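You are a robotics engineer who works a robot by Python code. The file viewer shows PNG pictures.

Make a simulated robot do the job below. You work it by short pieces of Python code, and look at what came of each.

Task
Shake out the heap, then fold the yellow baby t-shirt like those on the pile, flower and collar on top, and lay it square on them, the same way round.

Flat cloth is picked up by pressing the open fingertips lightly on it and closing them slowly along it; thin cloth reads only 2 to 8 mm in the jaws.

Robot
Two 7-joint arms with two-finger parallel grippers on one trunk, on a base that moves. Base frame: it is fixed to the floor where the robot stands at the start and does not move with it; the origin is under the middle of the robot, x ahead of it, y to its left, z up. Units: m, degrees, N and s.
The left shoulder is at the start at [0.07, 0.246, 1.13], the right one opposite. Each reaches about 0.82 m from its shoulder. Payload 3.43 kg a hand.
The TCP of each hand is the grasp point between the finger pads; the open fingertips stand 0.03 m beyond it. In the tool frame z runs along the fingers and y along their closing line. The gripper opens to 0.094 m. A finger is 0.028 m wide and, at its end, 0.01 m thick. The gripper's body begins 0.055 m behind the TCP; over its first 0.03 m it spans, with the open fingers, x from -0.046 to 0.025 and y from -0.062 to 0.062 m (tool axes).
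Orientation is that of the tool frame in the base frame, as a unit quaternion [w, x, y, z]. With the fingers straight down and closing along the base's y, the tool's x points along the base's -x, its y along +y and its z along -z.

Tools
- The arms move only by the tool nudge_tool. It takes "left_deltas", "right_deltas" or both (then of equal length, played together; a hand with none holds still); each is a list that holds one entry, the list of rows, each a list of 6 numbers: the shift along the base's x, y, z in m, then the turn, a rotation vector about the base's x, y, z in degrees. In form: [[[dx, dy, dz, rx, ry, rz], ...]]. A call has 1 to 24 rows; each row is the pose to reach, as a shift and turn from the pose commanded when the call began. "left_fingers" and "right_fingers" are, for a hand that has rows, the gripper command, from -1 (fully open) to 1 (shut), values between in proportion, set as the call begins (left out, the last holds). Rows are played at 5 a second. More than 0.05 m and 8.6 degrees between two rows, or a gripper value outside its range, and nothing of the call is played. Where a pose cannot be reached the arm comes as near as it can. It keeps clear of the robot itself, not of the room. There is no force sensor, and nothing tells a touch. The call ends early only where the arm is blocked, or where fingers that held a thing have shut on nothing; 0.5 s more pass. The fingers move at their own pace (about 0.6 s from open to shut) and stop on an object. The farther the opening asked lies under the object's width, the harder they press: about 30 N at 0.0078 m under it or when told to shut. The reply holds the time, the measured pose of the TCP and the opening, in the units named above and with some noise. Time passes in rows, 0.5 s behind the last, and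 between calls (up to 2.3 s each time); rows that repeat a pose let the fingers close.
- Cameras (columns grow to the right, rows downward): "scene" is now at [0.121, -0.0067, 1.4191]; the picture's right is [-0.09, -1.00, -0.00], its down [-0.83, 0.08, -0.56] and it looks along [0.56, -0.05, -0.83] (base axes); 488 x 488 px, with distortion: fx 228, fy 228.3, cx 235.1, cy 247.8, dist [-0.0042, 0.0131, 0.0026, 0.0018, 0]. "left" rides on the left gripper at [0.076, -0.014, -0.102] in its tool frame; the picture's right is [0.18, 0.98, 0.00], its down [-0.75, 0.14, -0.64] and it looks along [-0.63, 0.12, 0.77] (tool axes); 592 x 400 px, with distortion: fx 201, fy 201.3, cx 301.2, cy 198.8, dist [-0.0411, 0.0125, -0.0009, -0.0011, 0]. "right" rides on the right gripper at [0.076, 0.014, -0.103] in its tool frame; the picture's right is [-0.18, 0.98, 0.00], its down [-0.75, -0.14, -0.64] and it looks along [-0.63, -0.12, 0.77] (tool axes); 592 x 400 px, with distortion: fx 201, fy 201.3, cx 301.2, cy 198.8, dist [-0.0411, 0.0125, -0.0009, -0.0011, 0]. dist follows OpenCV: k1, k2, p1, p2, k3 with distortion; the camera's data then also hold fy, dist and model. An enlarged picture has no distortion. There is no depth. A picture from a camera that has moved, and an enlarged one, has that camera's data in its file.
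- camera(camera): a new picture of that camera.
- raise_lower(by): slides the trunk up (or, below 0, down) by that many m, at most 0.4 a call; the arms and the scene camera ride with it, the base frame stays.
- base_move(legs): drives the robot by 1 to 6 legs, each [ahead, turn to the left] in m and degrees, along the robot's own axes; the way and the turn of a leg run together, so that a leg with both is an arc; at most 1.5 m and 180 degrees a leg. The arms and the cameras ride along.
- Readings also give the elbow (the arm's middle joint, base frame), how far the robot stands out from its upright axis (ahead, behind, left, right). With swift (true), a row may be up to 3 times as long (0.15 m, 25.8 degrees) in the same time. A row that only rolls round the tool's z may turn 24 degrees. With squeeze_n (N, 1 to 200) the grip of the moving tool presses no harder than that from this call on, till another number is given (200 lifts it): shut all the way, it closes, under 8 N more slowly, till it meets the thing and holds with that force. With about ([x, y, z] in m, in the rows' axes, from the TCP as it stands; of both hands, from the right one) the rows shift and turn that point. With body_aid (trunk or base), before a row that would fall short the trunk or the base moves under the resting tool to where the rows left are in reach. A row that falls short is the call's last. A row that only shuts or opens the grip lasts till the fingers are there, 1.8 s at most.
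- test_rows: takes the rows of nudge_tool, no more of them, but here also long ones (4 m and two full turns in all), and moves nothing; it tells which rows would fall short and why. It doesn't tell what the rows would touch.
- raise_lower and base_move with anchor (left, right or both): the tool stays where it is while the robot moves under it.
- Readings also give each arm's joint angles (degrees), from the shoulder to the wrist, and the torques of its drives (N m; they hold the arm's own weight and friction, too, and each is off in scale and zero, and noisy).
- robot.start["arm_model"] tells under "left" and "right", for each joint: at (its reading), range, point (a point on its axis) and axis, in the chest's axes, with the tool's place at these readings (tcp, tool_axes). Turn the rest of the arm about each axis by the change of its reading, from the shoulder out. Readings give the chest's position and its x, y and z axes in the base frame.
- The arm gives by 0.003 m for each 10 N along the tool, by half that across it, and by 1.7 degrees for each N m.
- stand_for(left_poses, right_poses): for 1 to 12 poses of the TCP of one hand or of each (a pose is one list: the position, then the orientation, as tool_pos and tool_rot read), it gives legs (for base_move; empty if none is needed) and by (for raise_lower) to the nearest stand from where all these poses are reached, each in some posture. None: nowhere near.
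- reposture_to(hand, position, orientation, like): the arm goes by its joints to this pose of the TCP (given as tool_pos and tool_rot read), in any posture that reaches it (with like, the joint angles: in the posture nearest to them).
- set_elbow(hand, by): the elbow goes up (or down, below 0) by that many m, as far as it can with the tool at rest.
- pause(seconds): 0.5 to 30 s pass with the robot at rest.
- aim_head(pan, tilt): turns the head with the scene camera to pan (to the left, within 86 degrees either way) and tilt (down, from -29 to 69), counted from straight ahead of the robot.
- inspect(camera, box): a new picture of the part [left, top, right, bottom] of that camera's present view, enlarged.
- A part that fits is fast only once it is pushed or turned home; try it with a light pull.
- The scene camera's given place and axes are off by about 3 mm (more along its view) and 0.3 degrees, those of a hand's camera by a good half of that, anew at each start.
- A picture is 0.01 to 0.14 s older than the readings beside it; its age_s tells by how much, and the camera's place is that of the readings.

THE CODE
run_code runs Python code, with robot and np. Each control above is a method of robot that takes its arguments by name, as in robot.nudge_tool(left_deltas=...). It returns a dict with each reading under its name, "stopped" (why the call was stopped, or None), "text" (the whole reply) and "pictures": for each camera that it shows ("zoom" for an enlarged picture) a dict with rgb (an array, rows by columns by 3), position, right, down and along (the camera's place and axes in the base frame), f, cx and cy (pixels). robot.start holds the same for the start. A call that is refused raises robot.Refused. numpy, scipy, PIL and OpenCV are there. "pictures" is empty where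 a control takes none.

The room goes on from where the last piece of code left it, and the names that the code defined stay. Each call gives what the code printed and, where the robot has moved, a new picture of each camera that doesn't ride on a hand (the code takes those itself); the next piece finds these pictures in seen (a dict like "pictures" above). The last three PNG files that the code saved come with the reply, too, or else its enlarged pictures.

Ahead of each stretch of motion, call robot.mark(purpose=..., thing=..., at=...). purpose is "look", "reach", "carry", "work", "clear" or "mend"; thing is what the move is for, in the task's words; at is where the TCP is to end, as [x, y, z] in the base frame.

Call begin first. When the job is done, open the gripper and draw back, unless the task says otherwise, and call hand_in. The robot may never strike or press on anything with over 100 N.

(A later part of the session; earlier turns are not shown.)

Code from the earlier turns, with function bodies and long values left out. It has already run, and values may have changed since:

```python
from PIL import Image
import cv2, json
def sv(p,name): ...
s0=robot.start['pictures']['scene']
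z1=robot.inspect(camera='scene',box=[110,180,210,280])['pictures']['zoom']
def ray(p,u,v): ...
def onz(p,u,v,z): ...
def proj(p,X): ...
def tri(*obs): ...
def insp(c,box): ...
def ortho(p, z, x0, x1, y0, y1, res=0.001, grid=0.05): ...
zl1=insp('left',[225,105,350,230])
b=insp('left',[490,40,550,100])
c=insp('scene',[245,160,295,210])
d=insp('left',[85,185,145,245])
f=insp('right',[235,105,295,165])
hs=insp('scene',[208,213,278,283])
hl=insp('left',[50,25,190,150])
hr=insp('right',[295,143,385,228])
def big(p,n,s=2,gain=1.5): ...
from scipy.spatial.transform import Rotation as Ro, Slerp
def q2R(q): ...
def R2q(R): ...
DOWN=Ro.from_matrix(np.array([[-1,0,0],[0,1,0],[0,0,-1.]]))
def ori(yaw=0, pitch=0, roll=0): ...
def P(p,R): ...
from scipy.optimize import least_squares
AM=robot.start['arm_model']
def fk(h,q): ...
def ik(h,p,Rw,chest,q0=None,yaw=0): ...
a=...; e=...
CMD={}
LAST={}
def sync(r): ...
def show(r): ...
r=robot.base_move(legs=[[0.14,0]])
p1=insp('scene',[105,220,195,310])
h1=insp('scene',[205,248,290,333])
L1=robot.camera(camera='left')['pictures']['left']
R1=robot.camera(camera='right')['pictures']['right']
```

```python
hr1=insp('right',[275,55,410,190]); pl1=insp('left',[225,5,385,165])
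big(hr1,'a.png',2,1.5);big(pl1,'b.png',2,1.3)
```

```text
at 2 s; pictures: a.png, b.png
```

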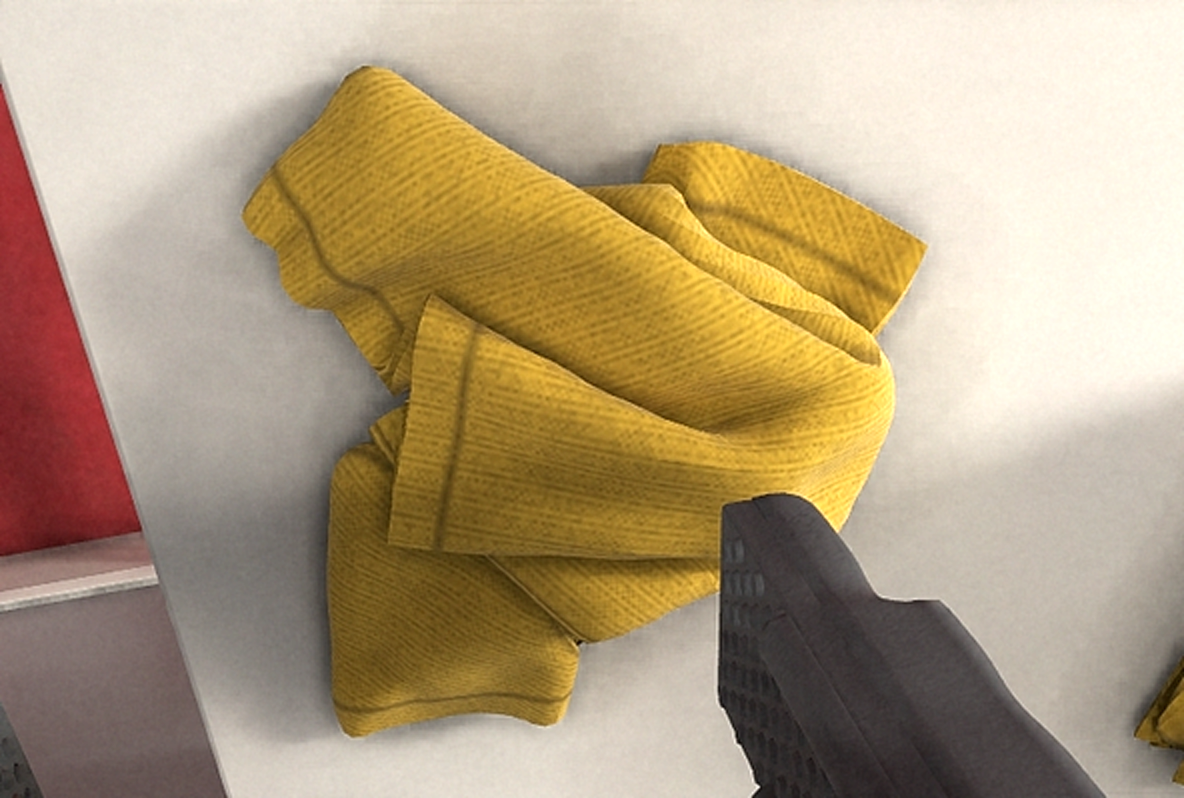

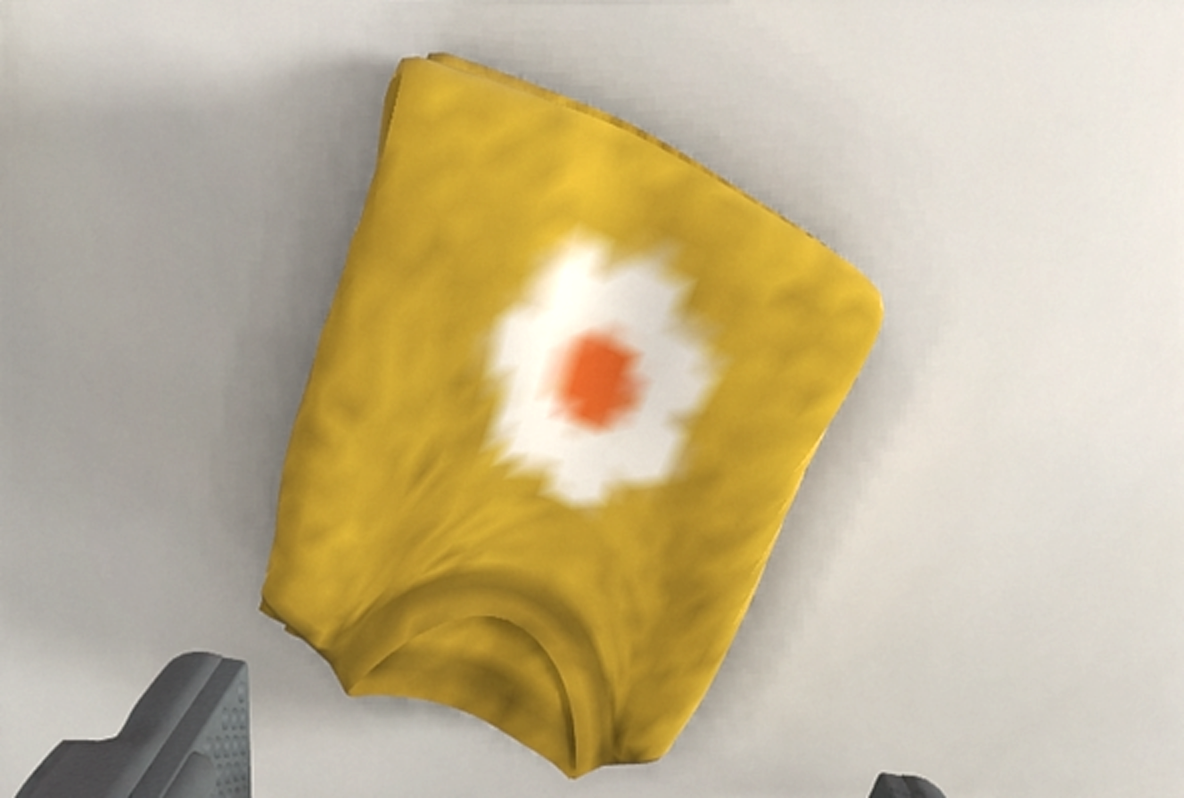

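```python
OBS={
'slA':[('s',hs,30,331),('l',hl,488.5,166.5),('s',h1,53,312),('r',hr1,464,122.5)],
'hem':[('r',hr,198,291),('l',hl,127.5,207.5),('s',h1,356.5,176),('r',hr1,194,271.5)],
'slB':[('s',hs,189,394),('l',hl,311.5,38.5),('r',hr,372.5,69.5),('s',h1,201,375),('r',hr1,330,72.5)],
'colR':[('s',z1,305,129),('l',zl1,185,316),('s',p1,351.5,96.5),('l',pl1,175,347.5)],
'colL':[('s',z1,190,118),('l',zl1,305,352),('s',p1,210.5,83),('l',pl1,287.5,389)],
'flower':[('s',z1,191,251),('l',zl1,308,194),('s',p1,210.5,267.5),('l',pl1,298,190.5)],
'pit':[('s',hs,230,120),('s',h1,235,108.5),('r',hr1,290,321),('l',hl,312.5,326.5)],
'tNL':[('s',a_:=None,0,0)],
}
del OBS['tNL']
```

```text
at 2 s; pictures: none, as the robot has not moved
```

```python
print(type(a),type(b),type(c),type(d),type(e),type(f))
t1=insp('scene',[285,318,325,358]); t2=insp('right',[215,20,255,60]); t3=insp('scene',[252,185,292,225]); t4=insp('left',[72,155,112,195]); t5=insp('scene',[46,200,86,240]); t6=insp('left',[380,195,420,235])
for n,(p,q) in zip('abc',[(t1,t2),(t3,t4),(t5,t6)]):
    im=np.zeros((488,488+592,3),np.uint8); im[:,:488]=p['rgb']; im[:q['rgb'].shape[0],488:488+q['rgb'].shape[1]]=q['rgb']
    Image.fromarray(im).save(n+'.png')
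```

```text
<class 'numpy.float64'> <class 'dict'> <class 'dict'> <class 'dict'> <class 'numpy.float64'> <class 'dict'>
at 2 s; pictures: a.png, b.png, c.png
```

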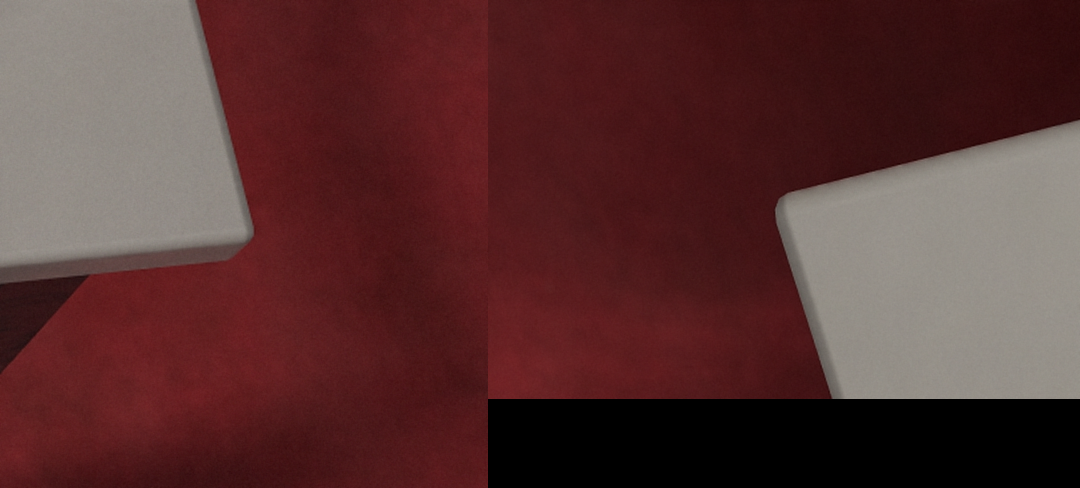

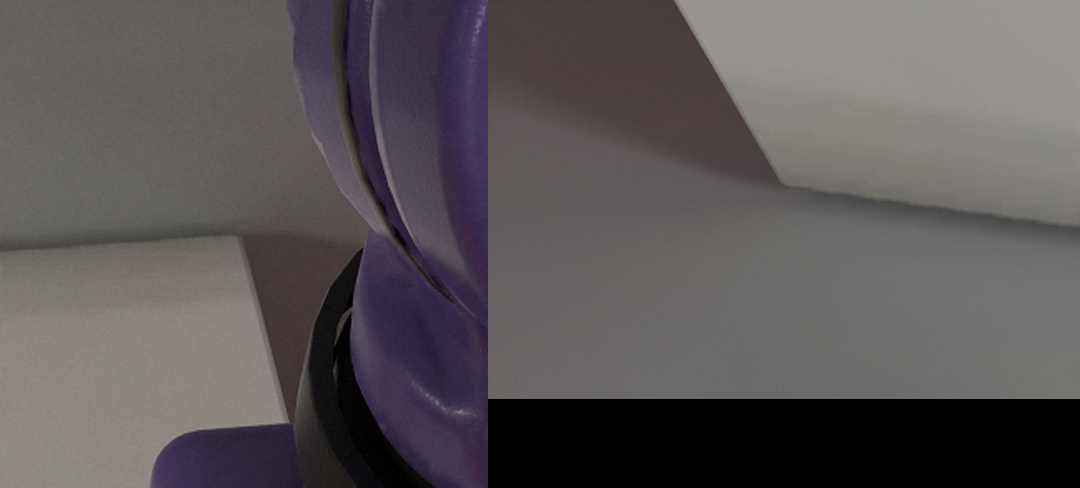

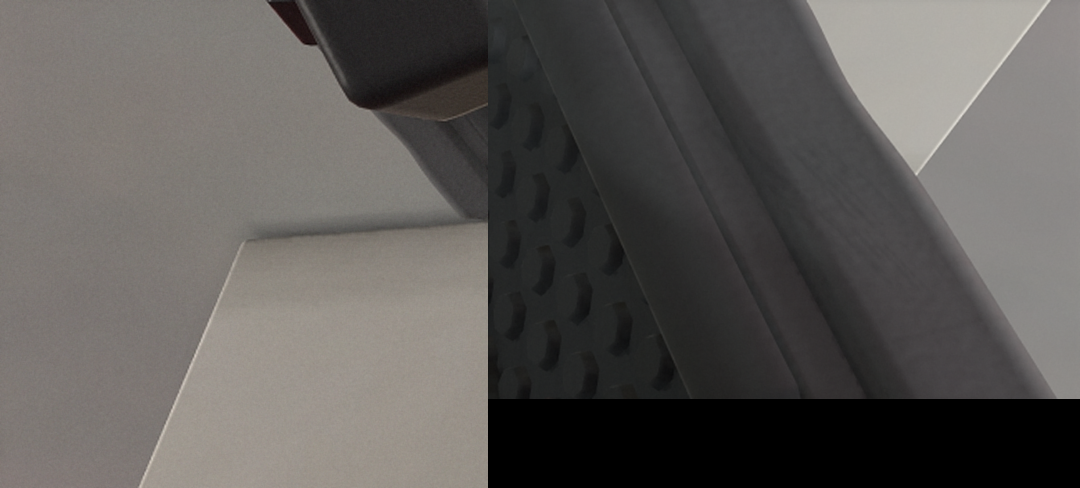

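```python
OBS['tNR']=[('s',t1,250,233),('r',t2,781-488,212),('r',f,780-488,194),('s',s0,292.8,288.2)]
OBS['tFR']=[('s',t3,241,237),('l',t4,784-488,183),('s',c,201,199),('l',d,796-488,210)]
OBS['tNL']=[('l',b,789-488,180),('s',s0,25.6,313)]
CAL={k:np.zeros(6) for k in 'slr'}
def corr(p,k,x=None):
    x=CAL[k] if x is None else x
    M=np.stack([p['right'],p['down'],p['along']],1)
    U,_,Vt=np.linalg.svd(M);M=U@Vt
    M2=M@Ro.from_rotvec(x[:3]).as_matrix()
    q=dict(p);q['right'],q['down'],q['along']=M2.T;q['position']=np.array(p['position'])+M@x[3:]
    return q
def BA(OBS,extra=None):
    names=list(OBS)
    X0=np.array([tri(*[(p,u,v) for k,p,u,v in OBS[n]])[0] for n in names])
    def res(x):
        C={k:x[6*i:6*i+6] for i,k in enumerate('slr')};X=x[19:].reshape(-1,3);o=[]
        for n,Xi in zip(names,X):
            for k,p,u,v in OBS[n]:
                oo,rr=ray(corr(p,k,C[k]),u,v);dd=Xi-oo
                o+=list((dd-rr*(dd@rr))/0.0008)
            if n[0]=='t':o.append((Xi[2]-x[18])/0.0005)
        for k in 'slr':
            s=1 if k=='s' else .6
            o+=list(C[k][:3]/np.radians(.3*s))+list(C[k][3:]/(.003*s))
        return np.array(o)
    s=least_squares(res,np.r_[np.zeros(18),0.775,X0.ravel()],x_scale=1e-3)
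    cov=np.linalg.inv(s.jac.T@s.jac)
    for i,k in enumerate('slr'):
        CAL[k]=s.x[6*i:6*i+6];print(k,np.degrees(CAL[k][:3]).round(2),CAL[k][3:].round(4))
    print('table',s.x[18].round(4),'+-',np.sqrt(cov[18,18]).round(4),'rms',np.sqrt(np.mean(s.fun**2)))
    for n,Xi in zip(names,s.x[19:].reshape(-1,3)):print(n,Xi.round(4))
BA(OBS)
```

```text
s [ 0.12 -0.13  0.34] [-0.0011 -0.0013  0.0027]
l [ 0.04  0.12 -0.01] [0.0004 0.0003 0.0006]
r [-0.04 -0.02 -0.14] [-0.001  -0.0005 -0.0014]
table 0.7794 +- 0.0019 rms 0.4210744580470389
slA [0.5074 0.0351 0.787 ]
hem [ 0.5509 -0.1239  0.818 ]
slB [ 0.4697 -0.036   0.7833]
colR [0.7219 0.165  0.8288]
colL [0.7393 0.25   0.8306]
flower [0.609  0.2322 0.8347]
pit [ 0.6035 -0.0685  0.8067]
tNR [ 0.3907 -0.2025  0.7794]
tFR [ 0.8836 -0.2047  0.7794]
tNL [0.3928 0.5701 0.7794]
at 2 s; pictures: none, as the robot has not moved
```

```python
from scipy.interpolate import PchipInterpolator
TZ=0.779
YPR={'left':np.zeros(3),'right':np.zeros(3)}
def gw(w): return float(np.clip(1-2*w/0.094,-1,1))
def path(h,wps,n,ease=0.5,ts=None):
    # wps: [x,y,z,yaw,pitch,roll] absolute; returns n absolute samples
    W=np.array([np.r_[CMD[h][0],YPR[h]]]+[list(w)+[0]*(6-len(w)) for w in wps],float)
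    if ts is None:
        d=np.maximum(np.linalg.norm(np.diff(W[:,:3],axis=0),axis=1),np.linalg.norm(np.diff(W[:,3:],axis=0),axis=1)/400)+1e-6
        ts=np.r_[0,np.cumsum(d)]/d.sum()
    else: ts=np.r_[0,ts]
    u=np.arange(1,n+1)/n; u=(1-ease)*u+ease*(3*u**2-2*u**3)
    return PchipInterpolator(ts,W,axis=0)(u)
def rows_of(h,S):
    p0,R0=CMD[h]
    return [[float(v) for v in np.r_[s[:3]-p0,np.degrees((ori(*s[3:])*R0.inv()).as_rotvec())]] for s in S]
def play(SL=None,SR=None,lw=None,rw=None,test=False,**kw):
    a={}
    for h,S,w in(('left',SL,lw),('right',SR,rw)):
        if S is not None:
            a[h+'_deltas']=[rows_of(h,S)]
            if w is not None and not test:a[h+'_fingers']=gw(w)
    if test:
        r=robot.test_rows(**a);print(r['text']);return r
    r=robot.nudge_tool(**a,**kw)
    for h,S in(('left',SL),('right',SR)):
        if S is not None:
            CMD[h]=(np.array(S[-1][:3]),ori(*S[-1][3:]));YPR[h]=np.array(S[-1][3:])
    show(r)
    if r['stopped']: print(r['text'])
    return r
def mv(L=None,R=None,n=8,ease=0.5,ts=None,**kw):
    return play(None if L is None else path('left',L,n,ease,ts),None if R is None else path('right',R,n,ease,ts),**kw)
def cam(c): return corr(robot.camera(camera=c)['pictures'][c],c[0])
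def zoom(c,box): return corr(insp(c,box),c[0])
def zoom_at(c,X,size):
    p=cam(c);u,v=proj(p,X)[0];H,W=p['rgb'].shape[:2];sx=size*W/H
    u=np.clip(u,sx/2,W-sx/2);v=np.clip(v,size/2,H-size/2)
    return zoom(c,[int(u-sx/2),int(v-size/2),int(u+sx/2),int(v+size/2)])
print(tri((corr(hr1,'r'),350/2,737/2),(corr(hl,'l'),412/2,696/2),(corr(hs,'s'),765/2,163/2)))
Lw=[[0.479,-0.027,0.875,-28]]; Rw=[[0.622,-0.142,0.875,176]]
mv(Lw,Rw,n=24,ease=0.2,test=True)
```

```text
(array([ 0.63878557, -0.15195488,  0.78702746]), [0.0001, 0.0002, 0.0002])
every row is in reach
at 2 s; pictures: scene
```

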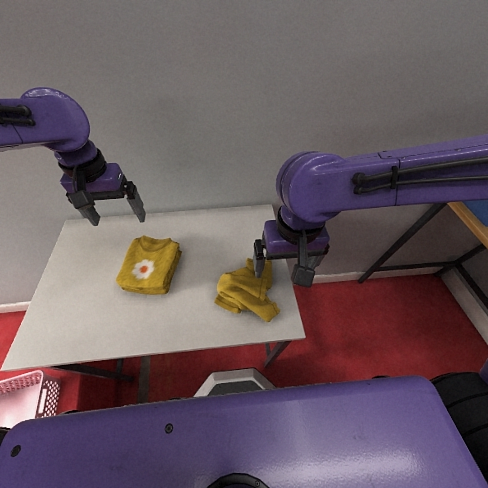

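```python
robot.mark(purpose='reach',thing='sleeves of the yellow baby t-shirt',at=[0.479,-0.027,0.875])
mv(Lw,Rw,n=24,ease=0.2,lw=0.045,rw=0.045)
la=zoom_at('left',[0.49,-0.02,0.79],170); ra=zoom_at('right',[0.61,-0.13,0.79],170)
big(la,'a.png',2,1.3);big(ra,'b.png',2,1.3)
```

```text
t 7.4 stopped None
left [0.4798, -0.0273, 0.8747] ypr [-27.8  -0.2   0.2] w 0.0448 err [ 0.0008 -0.0003 -0.0003] q [134.2, -6.8, 47.4, 114.4, -37.6, -45.0, 66.6] tq [12.38, 3.9, 2.34, -3.87, -0.11, 0.34, -0.09]
right [0.623, -0.1422, 0.8746] ypr [ 1.759e+02  2.000e-01 -1.000e-01] w 0.0448 err [ 0.001  -0.0002 -0.0004] q [95.0, 41.5, 73.7, 104.5, -62.4, -91.3, -86.4] tq [14.52, 0.29, 7.49, -0.64, -0.08, -0.1, -0.1]
at 7 s; pictures: scene, a.png, b.png
```

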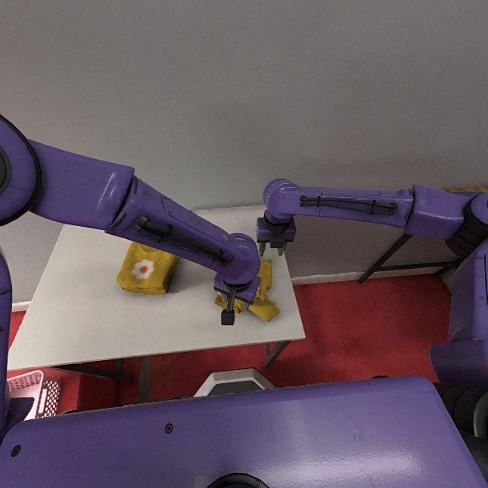

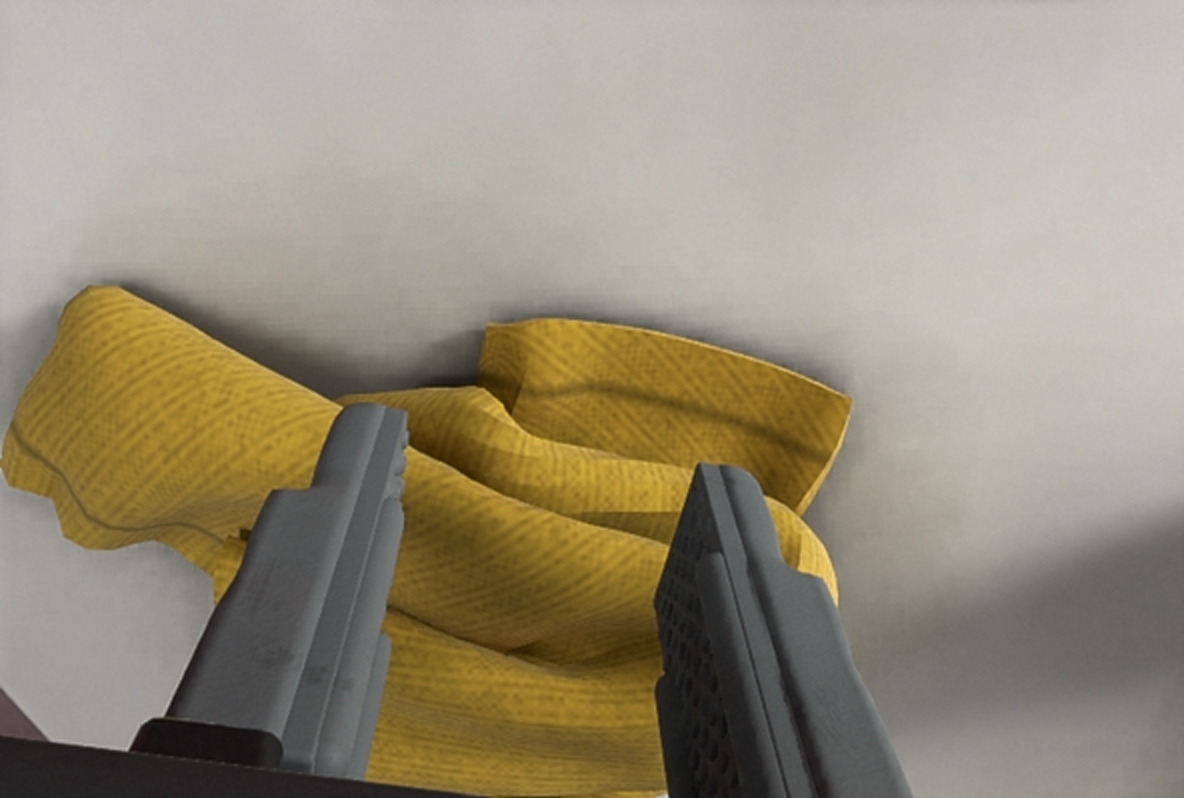

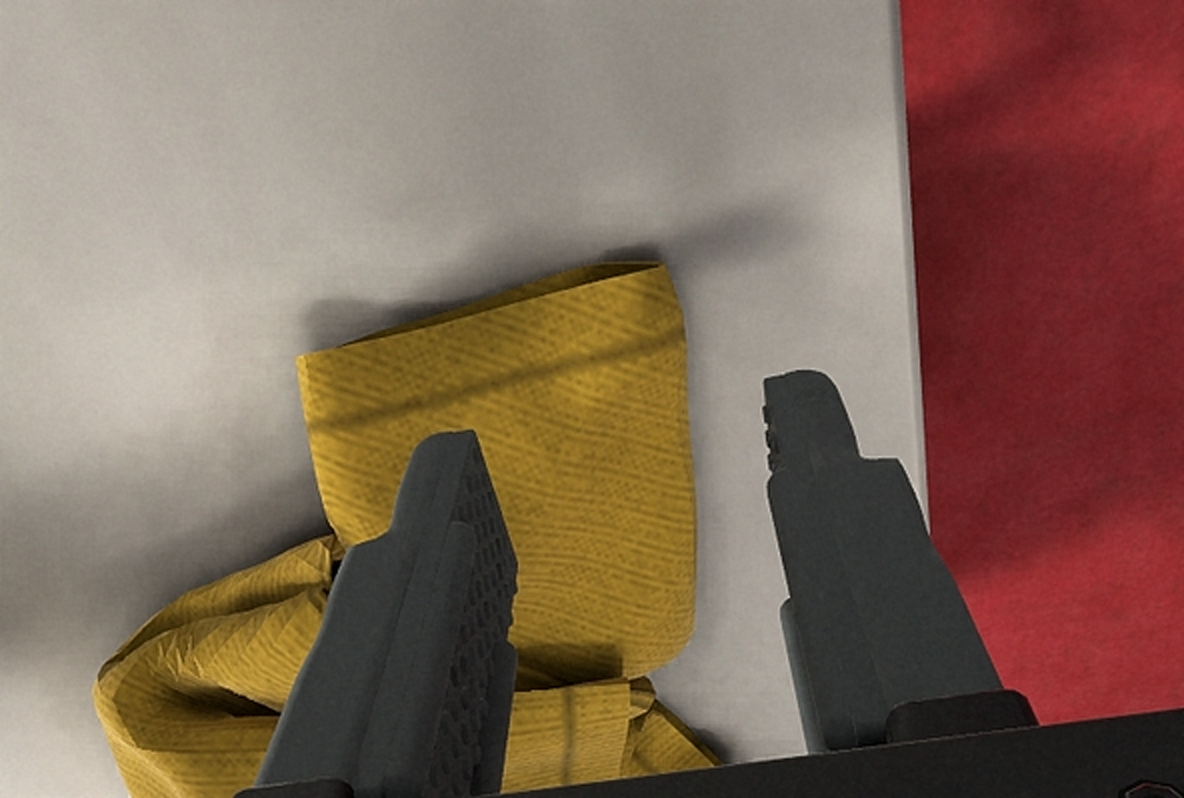

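```python
def tips(s,w):
    s=list(s)+[0]*(6-len(s));R=ori(*s[3:]);out=[]
    for sg in(-1,1):
        out.append(np.array(s[:3])+R.apply([[-.014,sg*w/2,.03],[.014,sg*w/2,.03],[.014,sg*(w/2+.01),.03],[-.014,sg*(w/2+.01),.03]]))
    return out
def draw(p,polys,n,s=2,gain=1.3,pts=()):
    im=np.clip(cv2.resize(p['rgb'],None,fx=s,fy=s,interpolation=cv2.INTER_CUBIC).astype(float)*gain,0,255).astype(np.uint8)
    for Q in polys: cv2.polylines(im,[((proj(p,Q)+.5)*s).astype(np.int32)],True,(0,80,255),2)
    for X in pts: cv2.circle(im,tuple(((proj(p,X)[0]+.5)*s).astype(int).tolist()),4,(255,0,0),-1)
    Image.fromarray(im).save(n)
print(tri((la,487/2,324/2),(corr(hr1,'r'),330,72.5),(corr(hl,'l'),311.5,38.5)),tri((la,851/2,398/2),(corr(hr1,'r'),464,122.5)))
print('fold',tri((la,482/2,388/2),(corr(hr1,'r'),672/2,185/2)))
print(tri((ra,664/2,265/2),(corr(hr1,'r'),350/2,737/2)),tri((ra,299/2,357/2),(corr(hr1,'r'),555/2,725/2)))
gl=[0.4765,-0.0275,TZ+0.03,-28]; gr=[0.621,-0.141,TZ+0.03,180]
draw(la,tips(gl,0.045)+tips(np.r_[CMD['left'][0],-28],0.045),'a.png');draw(ra,tips(gr,0.045)+tips(np.r_[CMD['right'][0],176],0.045),'b.png')
```

```text
(array([ 0.46956175, -0.03616238,  0.78349152]), [0.0009, 0.0005, 0.0005]) (array([0.50700885, 0.03505012, 0.78684391]), [0.001, 0.001])
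fold (array([ 0.47446654, -0.03770907,  0.80429231]), [0.0011, 0.0011])
(array([ 0.63649042, -0.15184281,  0.79023297]), [0.0002, 0.0002]) (array([ 0.64000441, -0.07763903,  0.79903854]), [0.0011, 0.0011])
at 7 s; pictures: a.png, b.png
```

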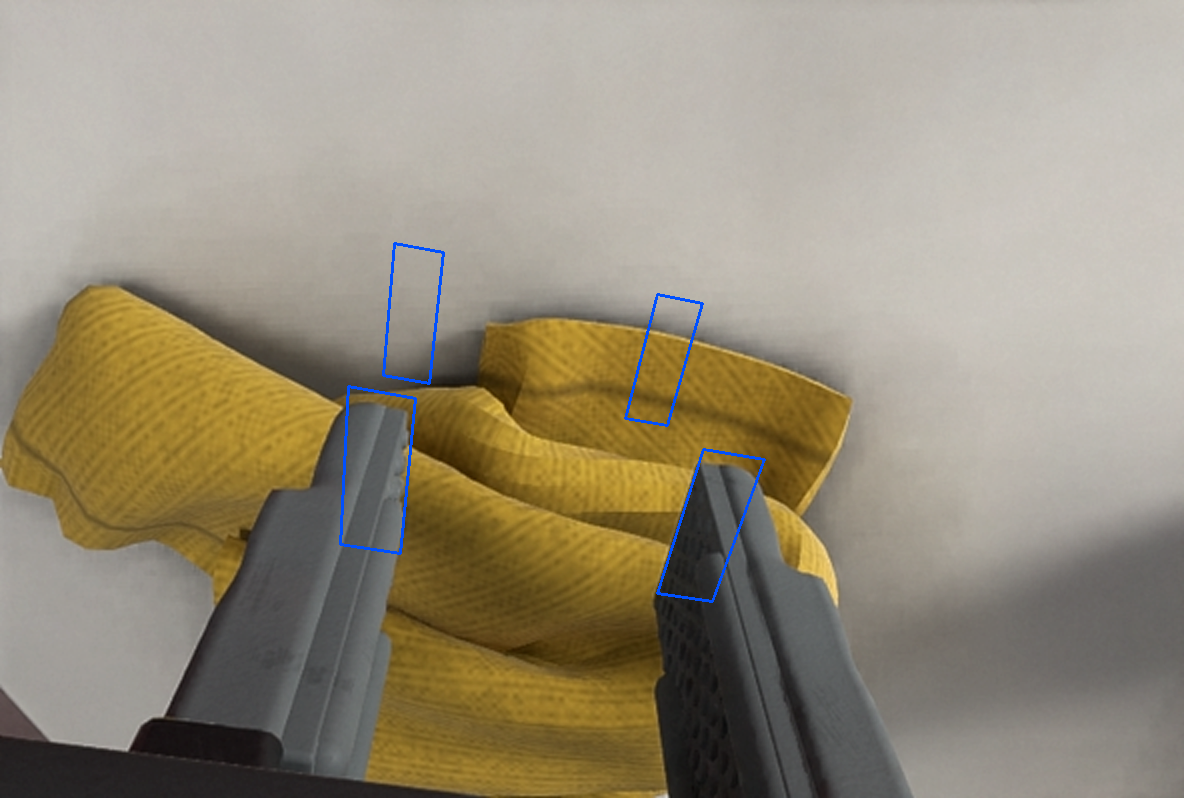

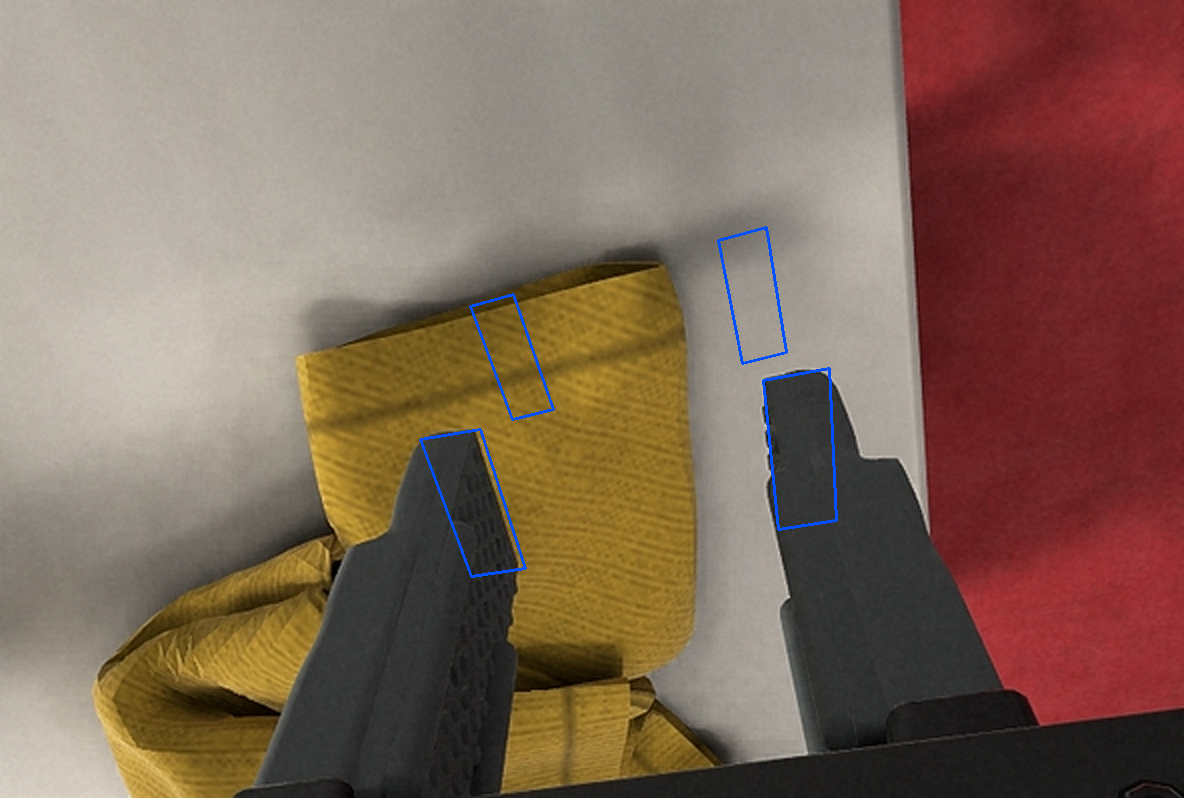

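```python
lb=zoom_at('left',[0.455,-0.135,0.795],75); rb=zoom_at('right',[0.50,-0.14,0.80],70); sb=zoom('scene',[245,290,290,335])
big(lb,'a.png',2,1.4);big(rb,'b.png',2,1.5);big(sb,'c.png',2,1.5)
```

```text
at 7 s; pictures: a.png, b.png, c.png
```

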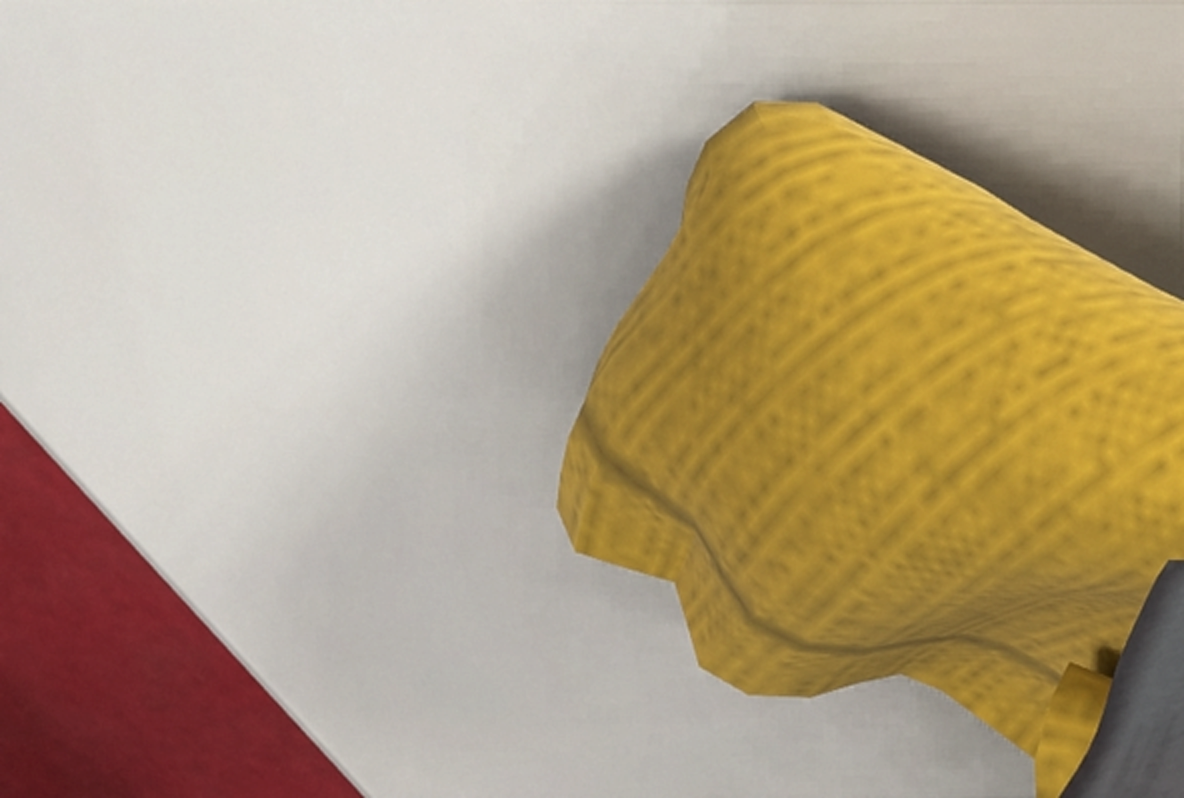

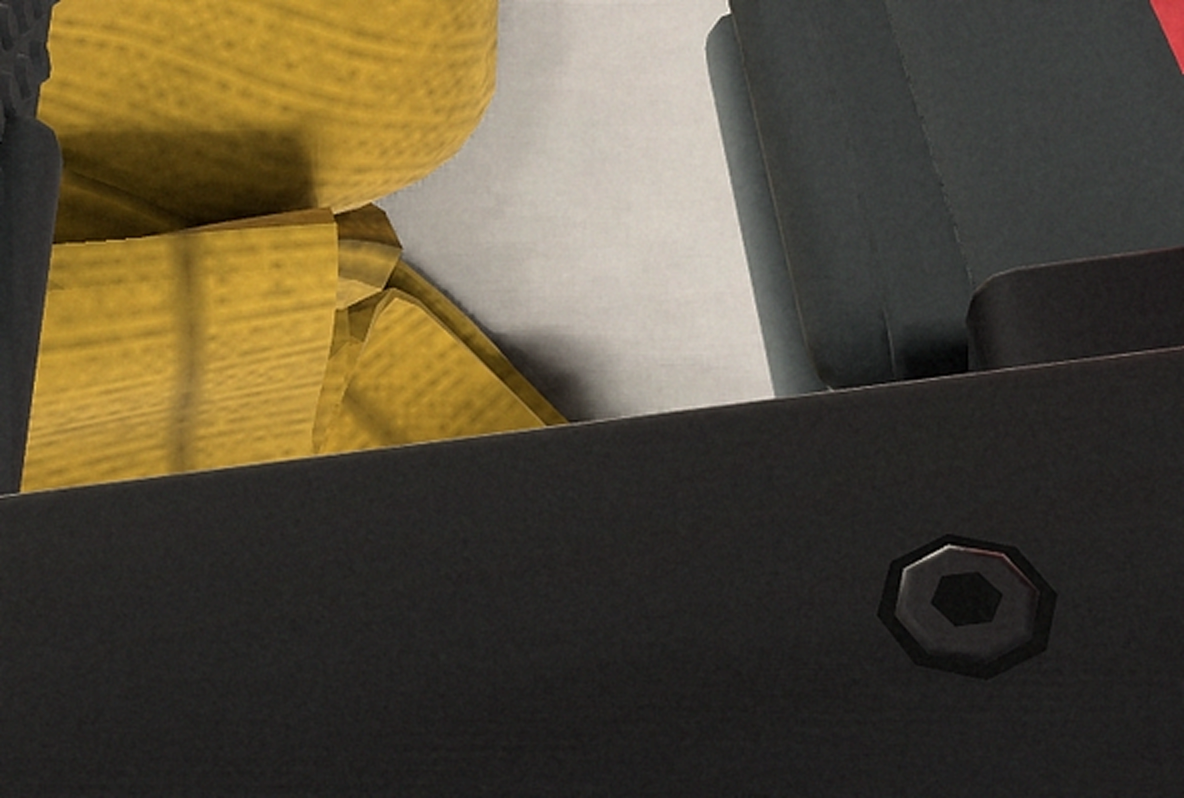

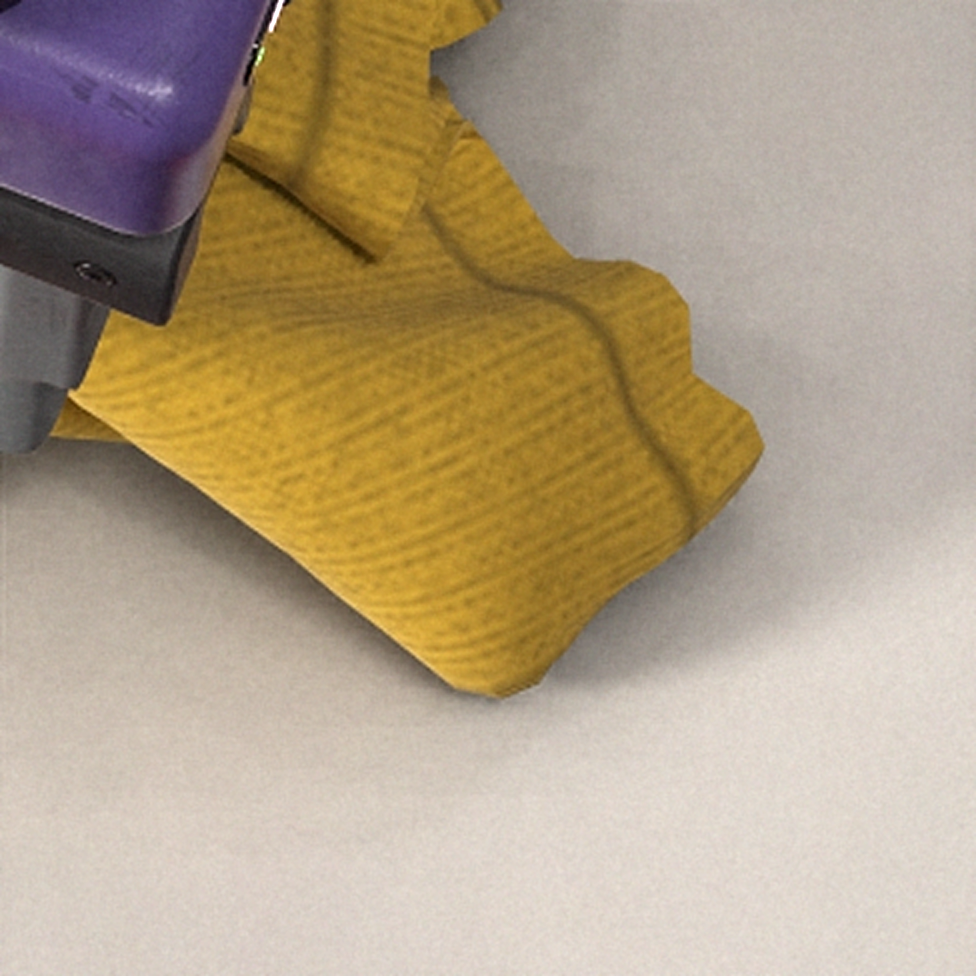

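```python
A=np.array([0.507,0.035]);ev=np.array([0.469,0.883]);nv=np.array([0.883,-0.469])
chr1=corr(hr1,'r')
for uv in [(874,333),(820,295),(760,270),(715,240)]:
    for z in(0.80,0.815):
        X=onz(chr1,uv[0]/2,uv[1]/2,z);print(uv,z,'e,n',((X[:2]-A)@ev).round(3),((X[:2]-A)@nv).round(3))
gl=list(A-0.012*ev+0.007*nv)+[TZ+0.03,-28]
draw(la,tips(gl,0.045),'a.png');draw(chr1,tips(gl,0.045)+tips([gl[0],gl[1],TZ+0.055,-28],0.045),'b.png')
```

```text
(874, 333) 0.8 e,n -0.006 0.023
(874, 333) 0.815 e,n -0.014 0.021
(820, 295) 0.8 e,n -0.026 0.019
(820, 295) 0.815 e,n -0.033 0.017
(760, 270) 0.8 e,n -0.045 0.018
(760, 270) 0.815 e,n -0.051 0.016
(715, 240) 0.8 e,n -0.06 0.015
(715, 240) 0.815 e,n -0.066 0.013
at 7 s; pictures: a.png, b.png
```

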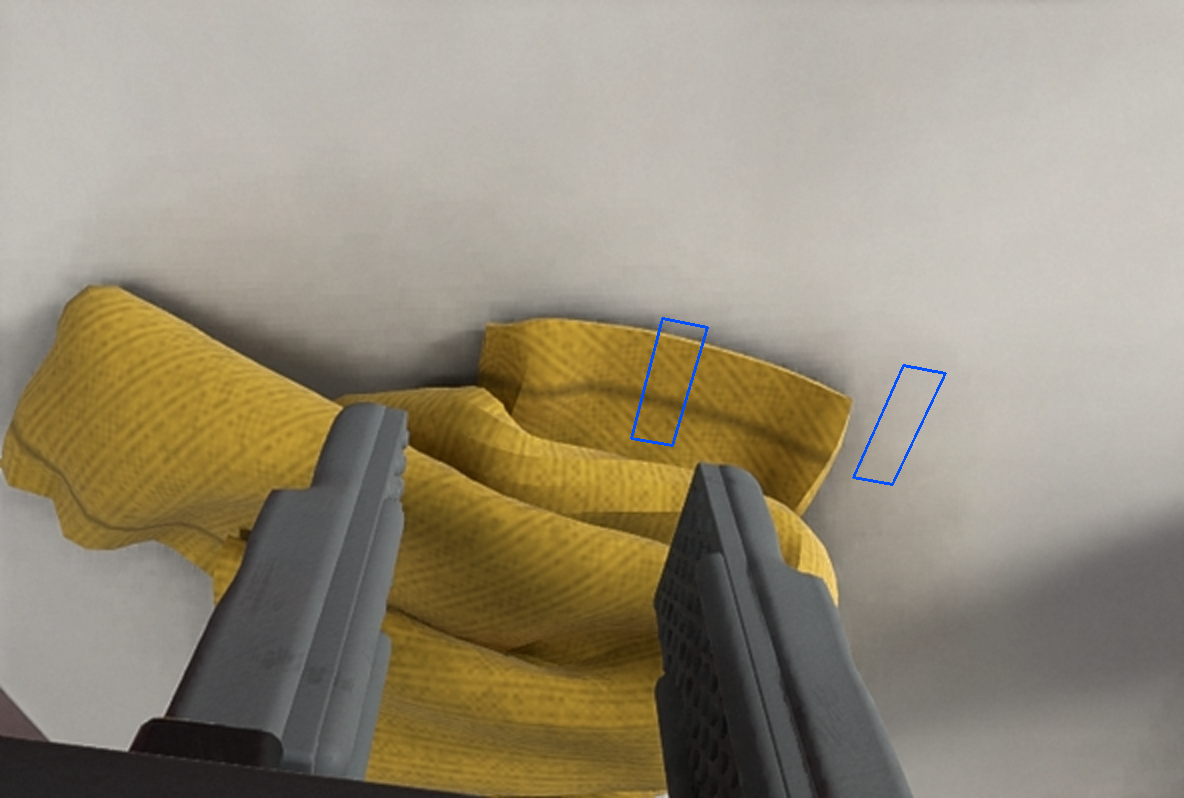

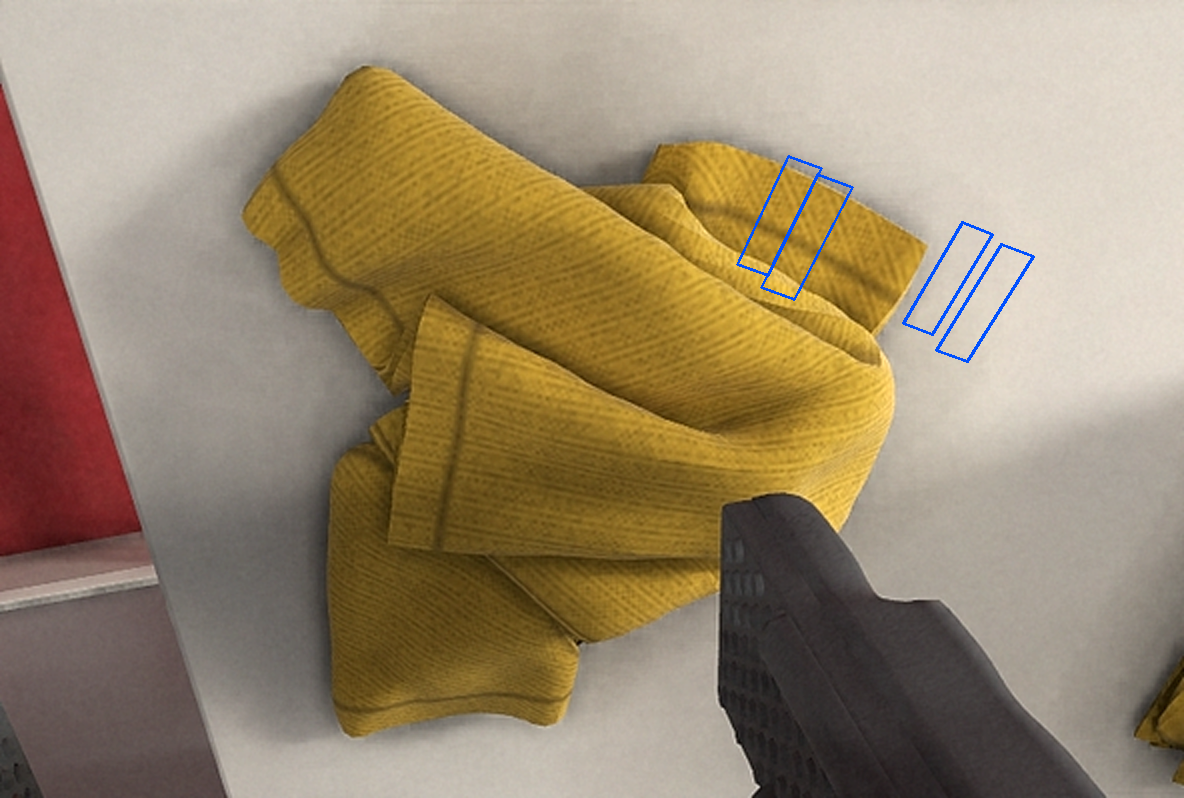

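```python
g0=list(A-0.012*ev-0.004*nv);g1=list(A-0.012*ev+0.004*nv)
robot.mark(purpose='reach',thing='sleeves of the yellow baby t-shirt',at=g1+[TZ+0.03])
mv([g0+[0.842,-28],g1+[TZ+0.03,-28]],[[0.620,-0.141,0.842,177],[0.620,-0.141,TZ+0.03,177]],n=7,ease=0.7)
la=zoom_at('left',g1+[0.79],170); ra=zoom_at('right',[0.62,-0.14,0.79],170)
draw(la,tips(np.r_[CMD['left'][0],-28],0.045),'a.png',1.5);draw(ra,tips(np.r_[CMD['right'][0],177],0.045),'b.png',1.5)
```

```text
t 9.3 stopped None
left [0.505, 0.0228, 0.8125] ypr [-27.8  -0.    0. ] w 0.0444 err [0.0001 0.0003 0.0035] q [126.9, -6.0, 36.3, 113.8, -48.1, -35.0, 62.1] tq [10.39, 1.41, 1.58, -2.52, -0.21, 0.59, -0.06]
right [0.6209, -0.1404, 0.8131] ypr [176.7   0.   -0.5] w 0.0444 err [0.0009 0.0006 0.0041] q [87.1, 39.9, 72.9, 101.2, -71.3, -84.8, -89.6] tq [10.26, 0.1, 4.25, 0.19, -0.11, -0.13, -0.1]
at 9 s; pictures: scene, a.png, b.png
```

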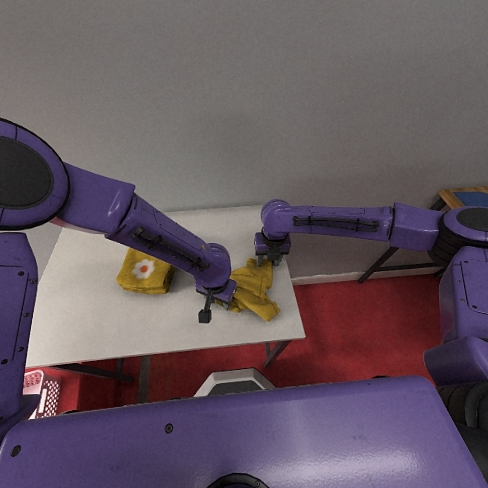

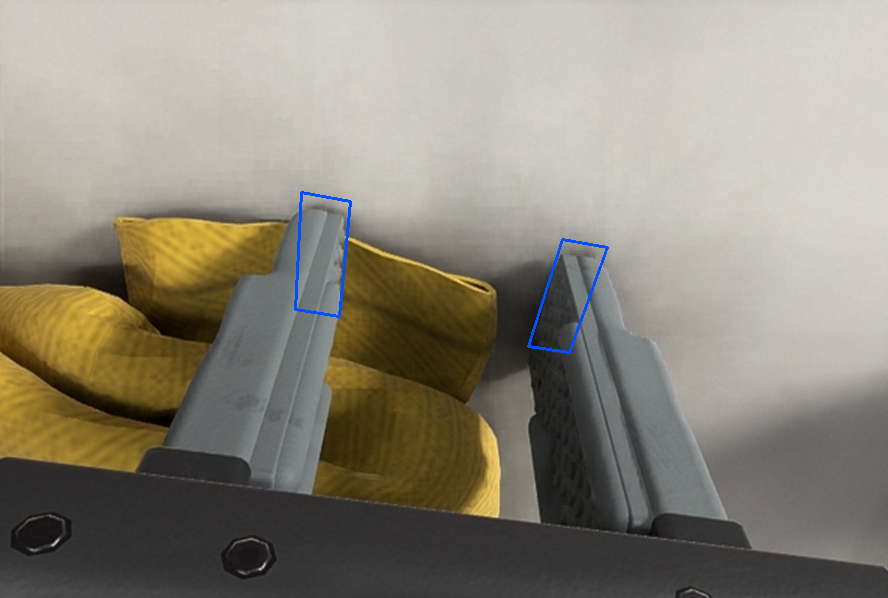

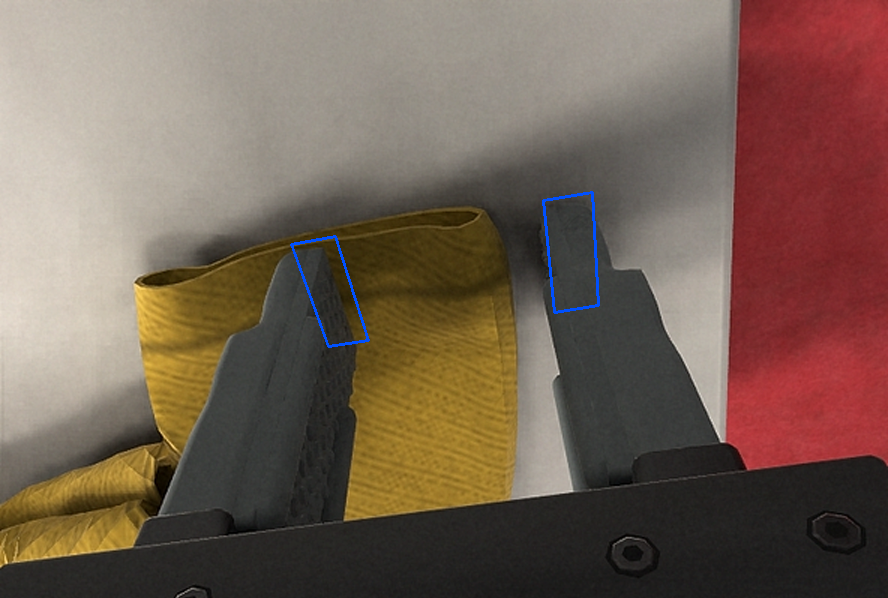

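```python
def cur(h): return list(np.r_[CMD[h][0],YPR[h]])
def off(h,dx=0,dy=0,dz=0,dyaw=0,dp=0,dr=0): return list(np.array(cur(h))+[dx,dy,dz,dyaw,dp,dr])
robot.mark(purpose='work',thing='pinch the sleeves of the yellow baby t-shirt',at=off('left',dz=0.002)[:3])
play(np.array([off('left',dz=0.002)]*5),np.array([off('right',dz=0.0025)]*5),lw=0,rw=0,squeeze_n=20)
la=zoom_at('left',g1+[0.79],170); ra=zoom_at('right',[0.62,-0.14,0.79],170)
big(la,'a.png',1.5,1.3);big(ra,'b.png',1.5,1.3)
```

```text
t 11.3 stopped None
left [0.5055, 0.0216, 0.8126] ypr [-27.9   0.2  -0.2] w 0.0037 err [ 0.0006 -0.0009  0.0016] q [127.1, -6.0, 36.4, 114.0, -48.2, -34.6, 62.1] tq [11.36, 2.21, 0.71, -3.52, -0.13, 0.06, -0.13]
right [0.6205, -0.1408, 0.8133] ypr [176.8   0.2  -0.3] w 0.0033 err [0.0005 0.0002 0.0018] q [87.4, 39.9, 72.7, 101.4, -70.9, -85.0, -89.5] tq [12.04, 0.9, 5.49, 0.11, -0.1, -0.33, -0.13]
at 11 s; pictures: scene, a.png, b.png
```

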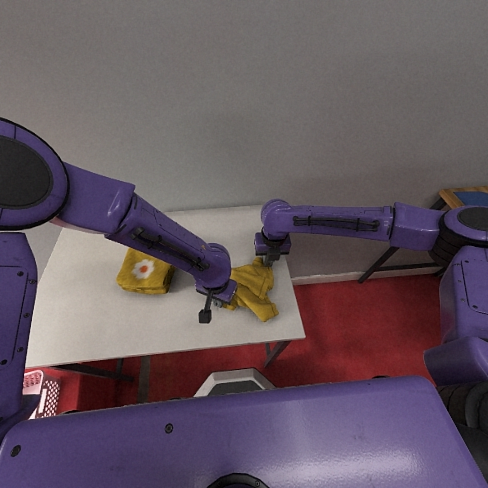

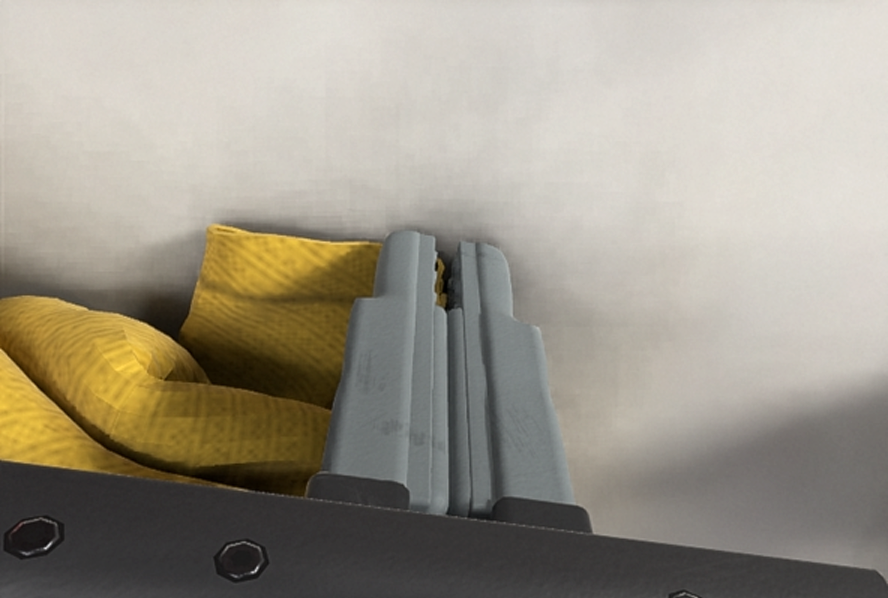

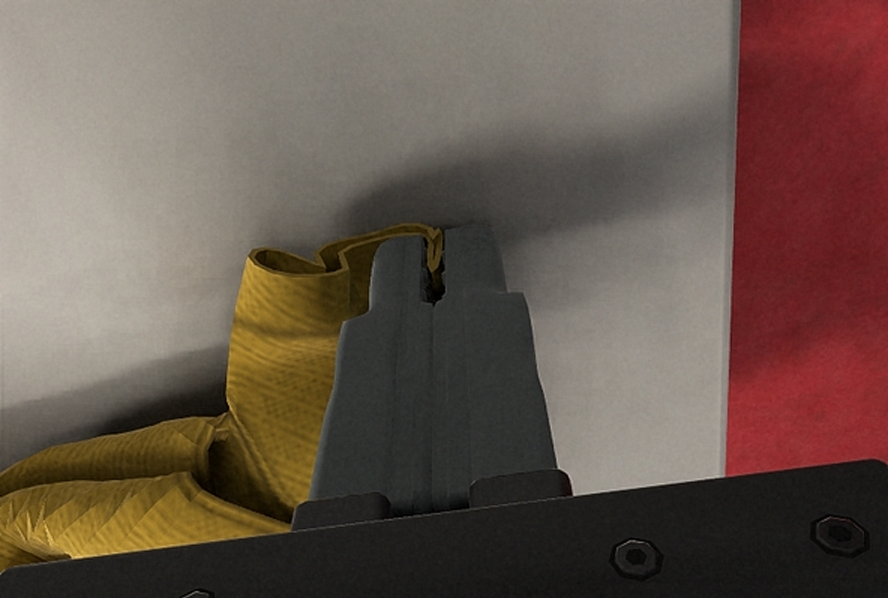

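```python
Lw=[[0.51,0.035,0.90,-38,3],[0.54,0.085,1.05,-70,15],[0.56,0.11,1.16,-90,25]]
Rw=[[0.615,-0.15,0.90,162,3],[0.58,-0.17,1.05,118,15],[0.56,-0.18,1.16,90,25]]
t=mv(Lw,Rw,n=15,ts=[0.27,0.68,1],test=True)
if 'every row' in t['text']:
    robot.mark(purpose='work',thing='shake out the heap',at=Lw[-1][:3])
    mv(Lw,Rw,n=15,ts=[0.27,0.68,1],squeeze_n=30)
    za=zoom('scene',[130,130,370,370]);big(za,'a.png',2,1.3)
    La=cam('left');Ra=cam('right');Image.fromarray(np.vstack([La['rgb'],Ra['rgb']])).save('h.png')
```

```text
every row is in reach
Traceback (most recent call last):
  File "code21", line 7, in <module>
    mv(Lw,Rw,n=15,ts=[0.27,0.68,1],squeeze_n=30)
    ~~^^^^^^^^^^^^^^^^^^^^^^^^^^^^^^^^^^^^^^^^^^
  File "code14", line 34, in mv
    return play(None if L is None else path('left',L,n,ease,ts),None if R is None else path('right',R,n,ease,ts),**kw)
  File "code14", line 26, in play
    r=robot.nudge_tool(**a,**kw)
Refused: row 7 steps farther than a row can; nothing moved
at 12 s; pictures: scene
```

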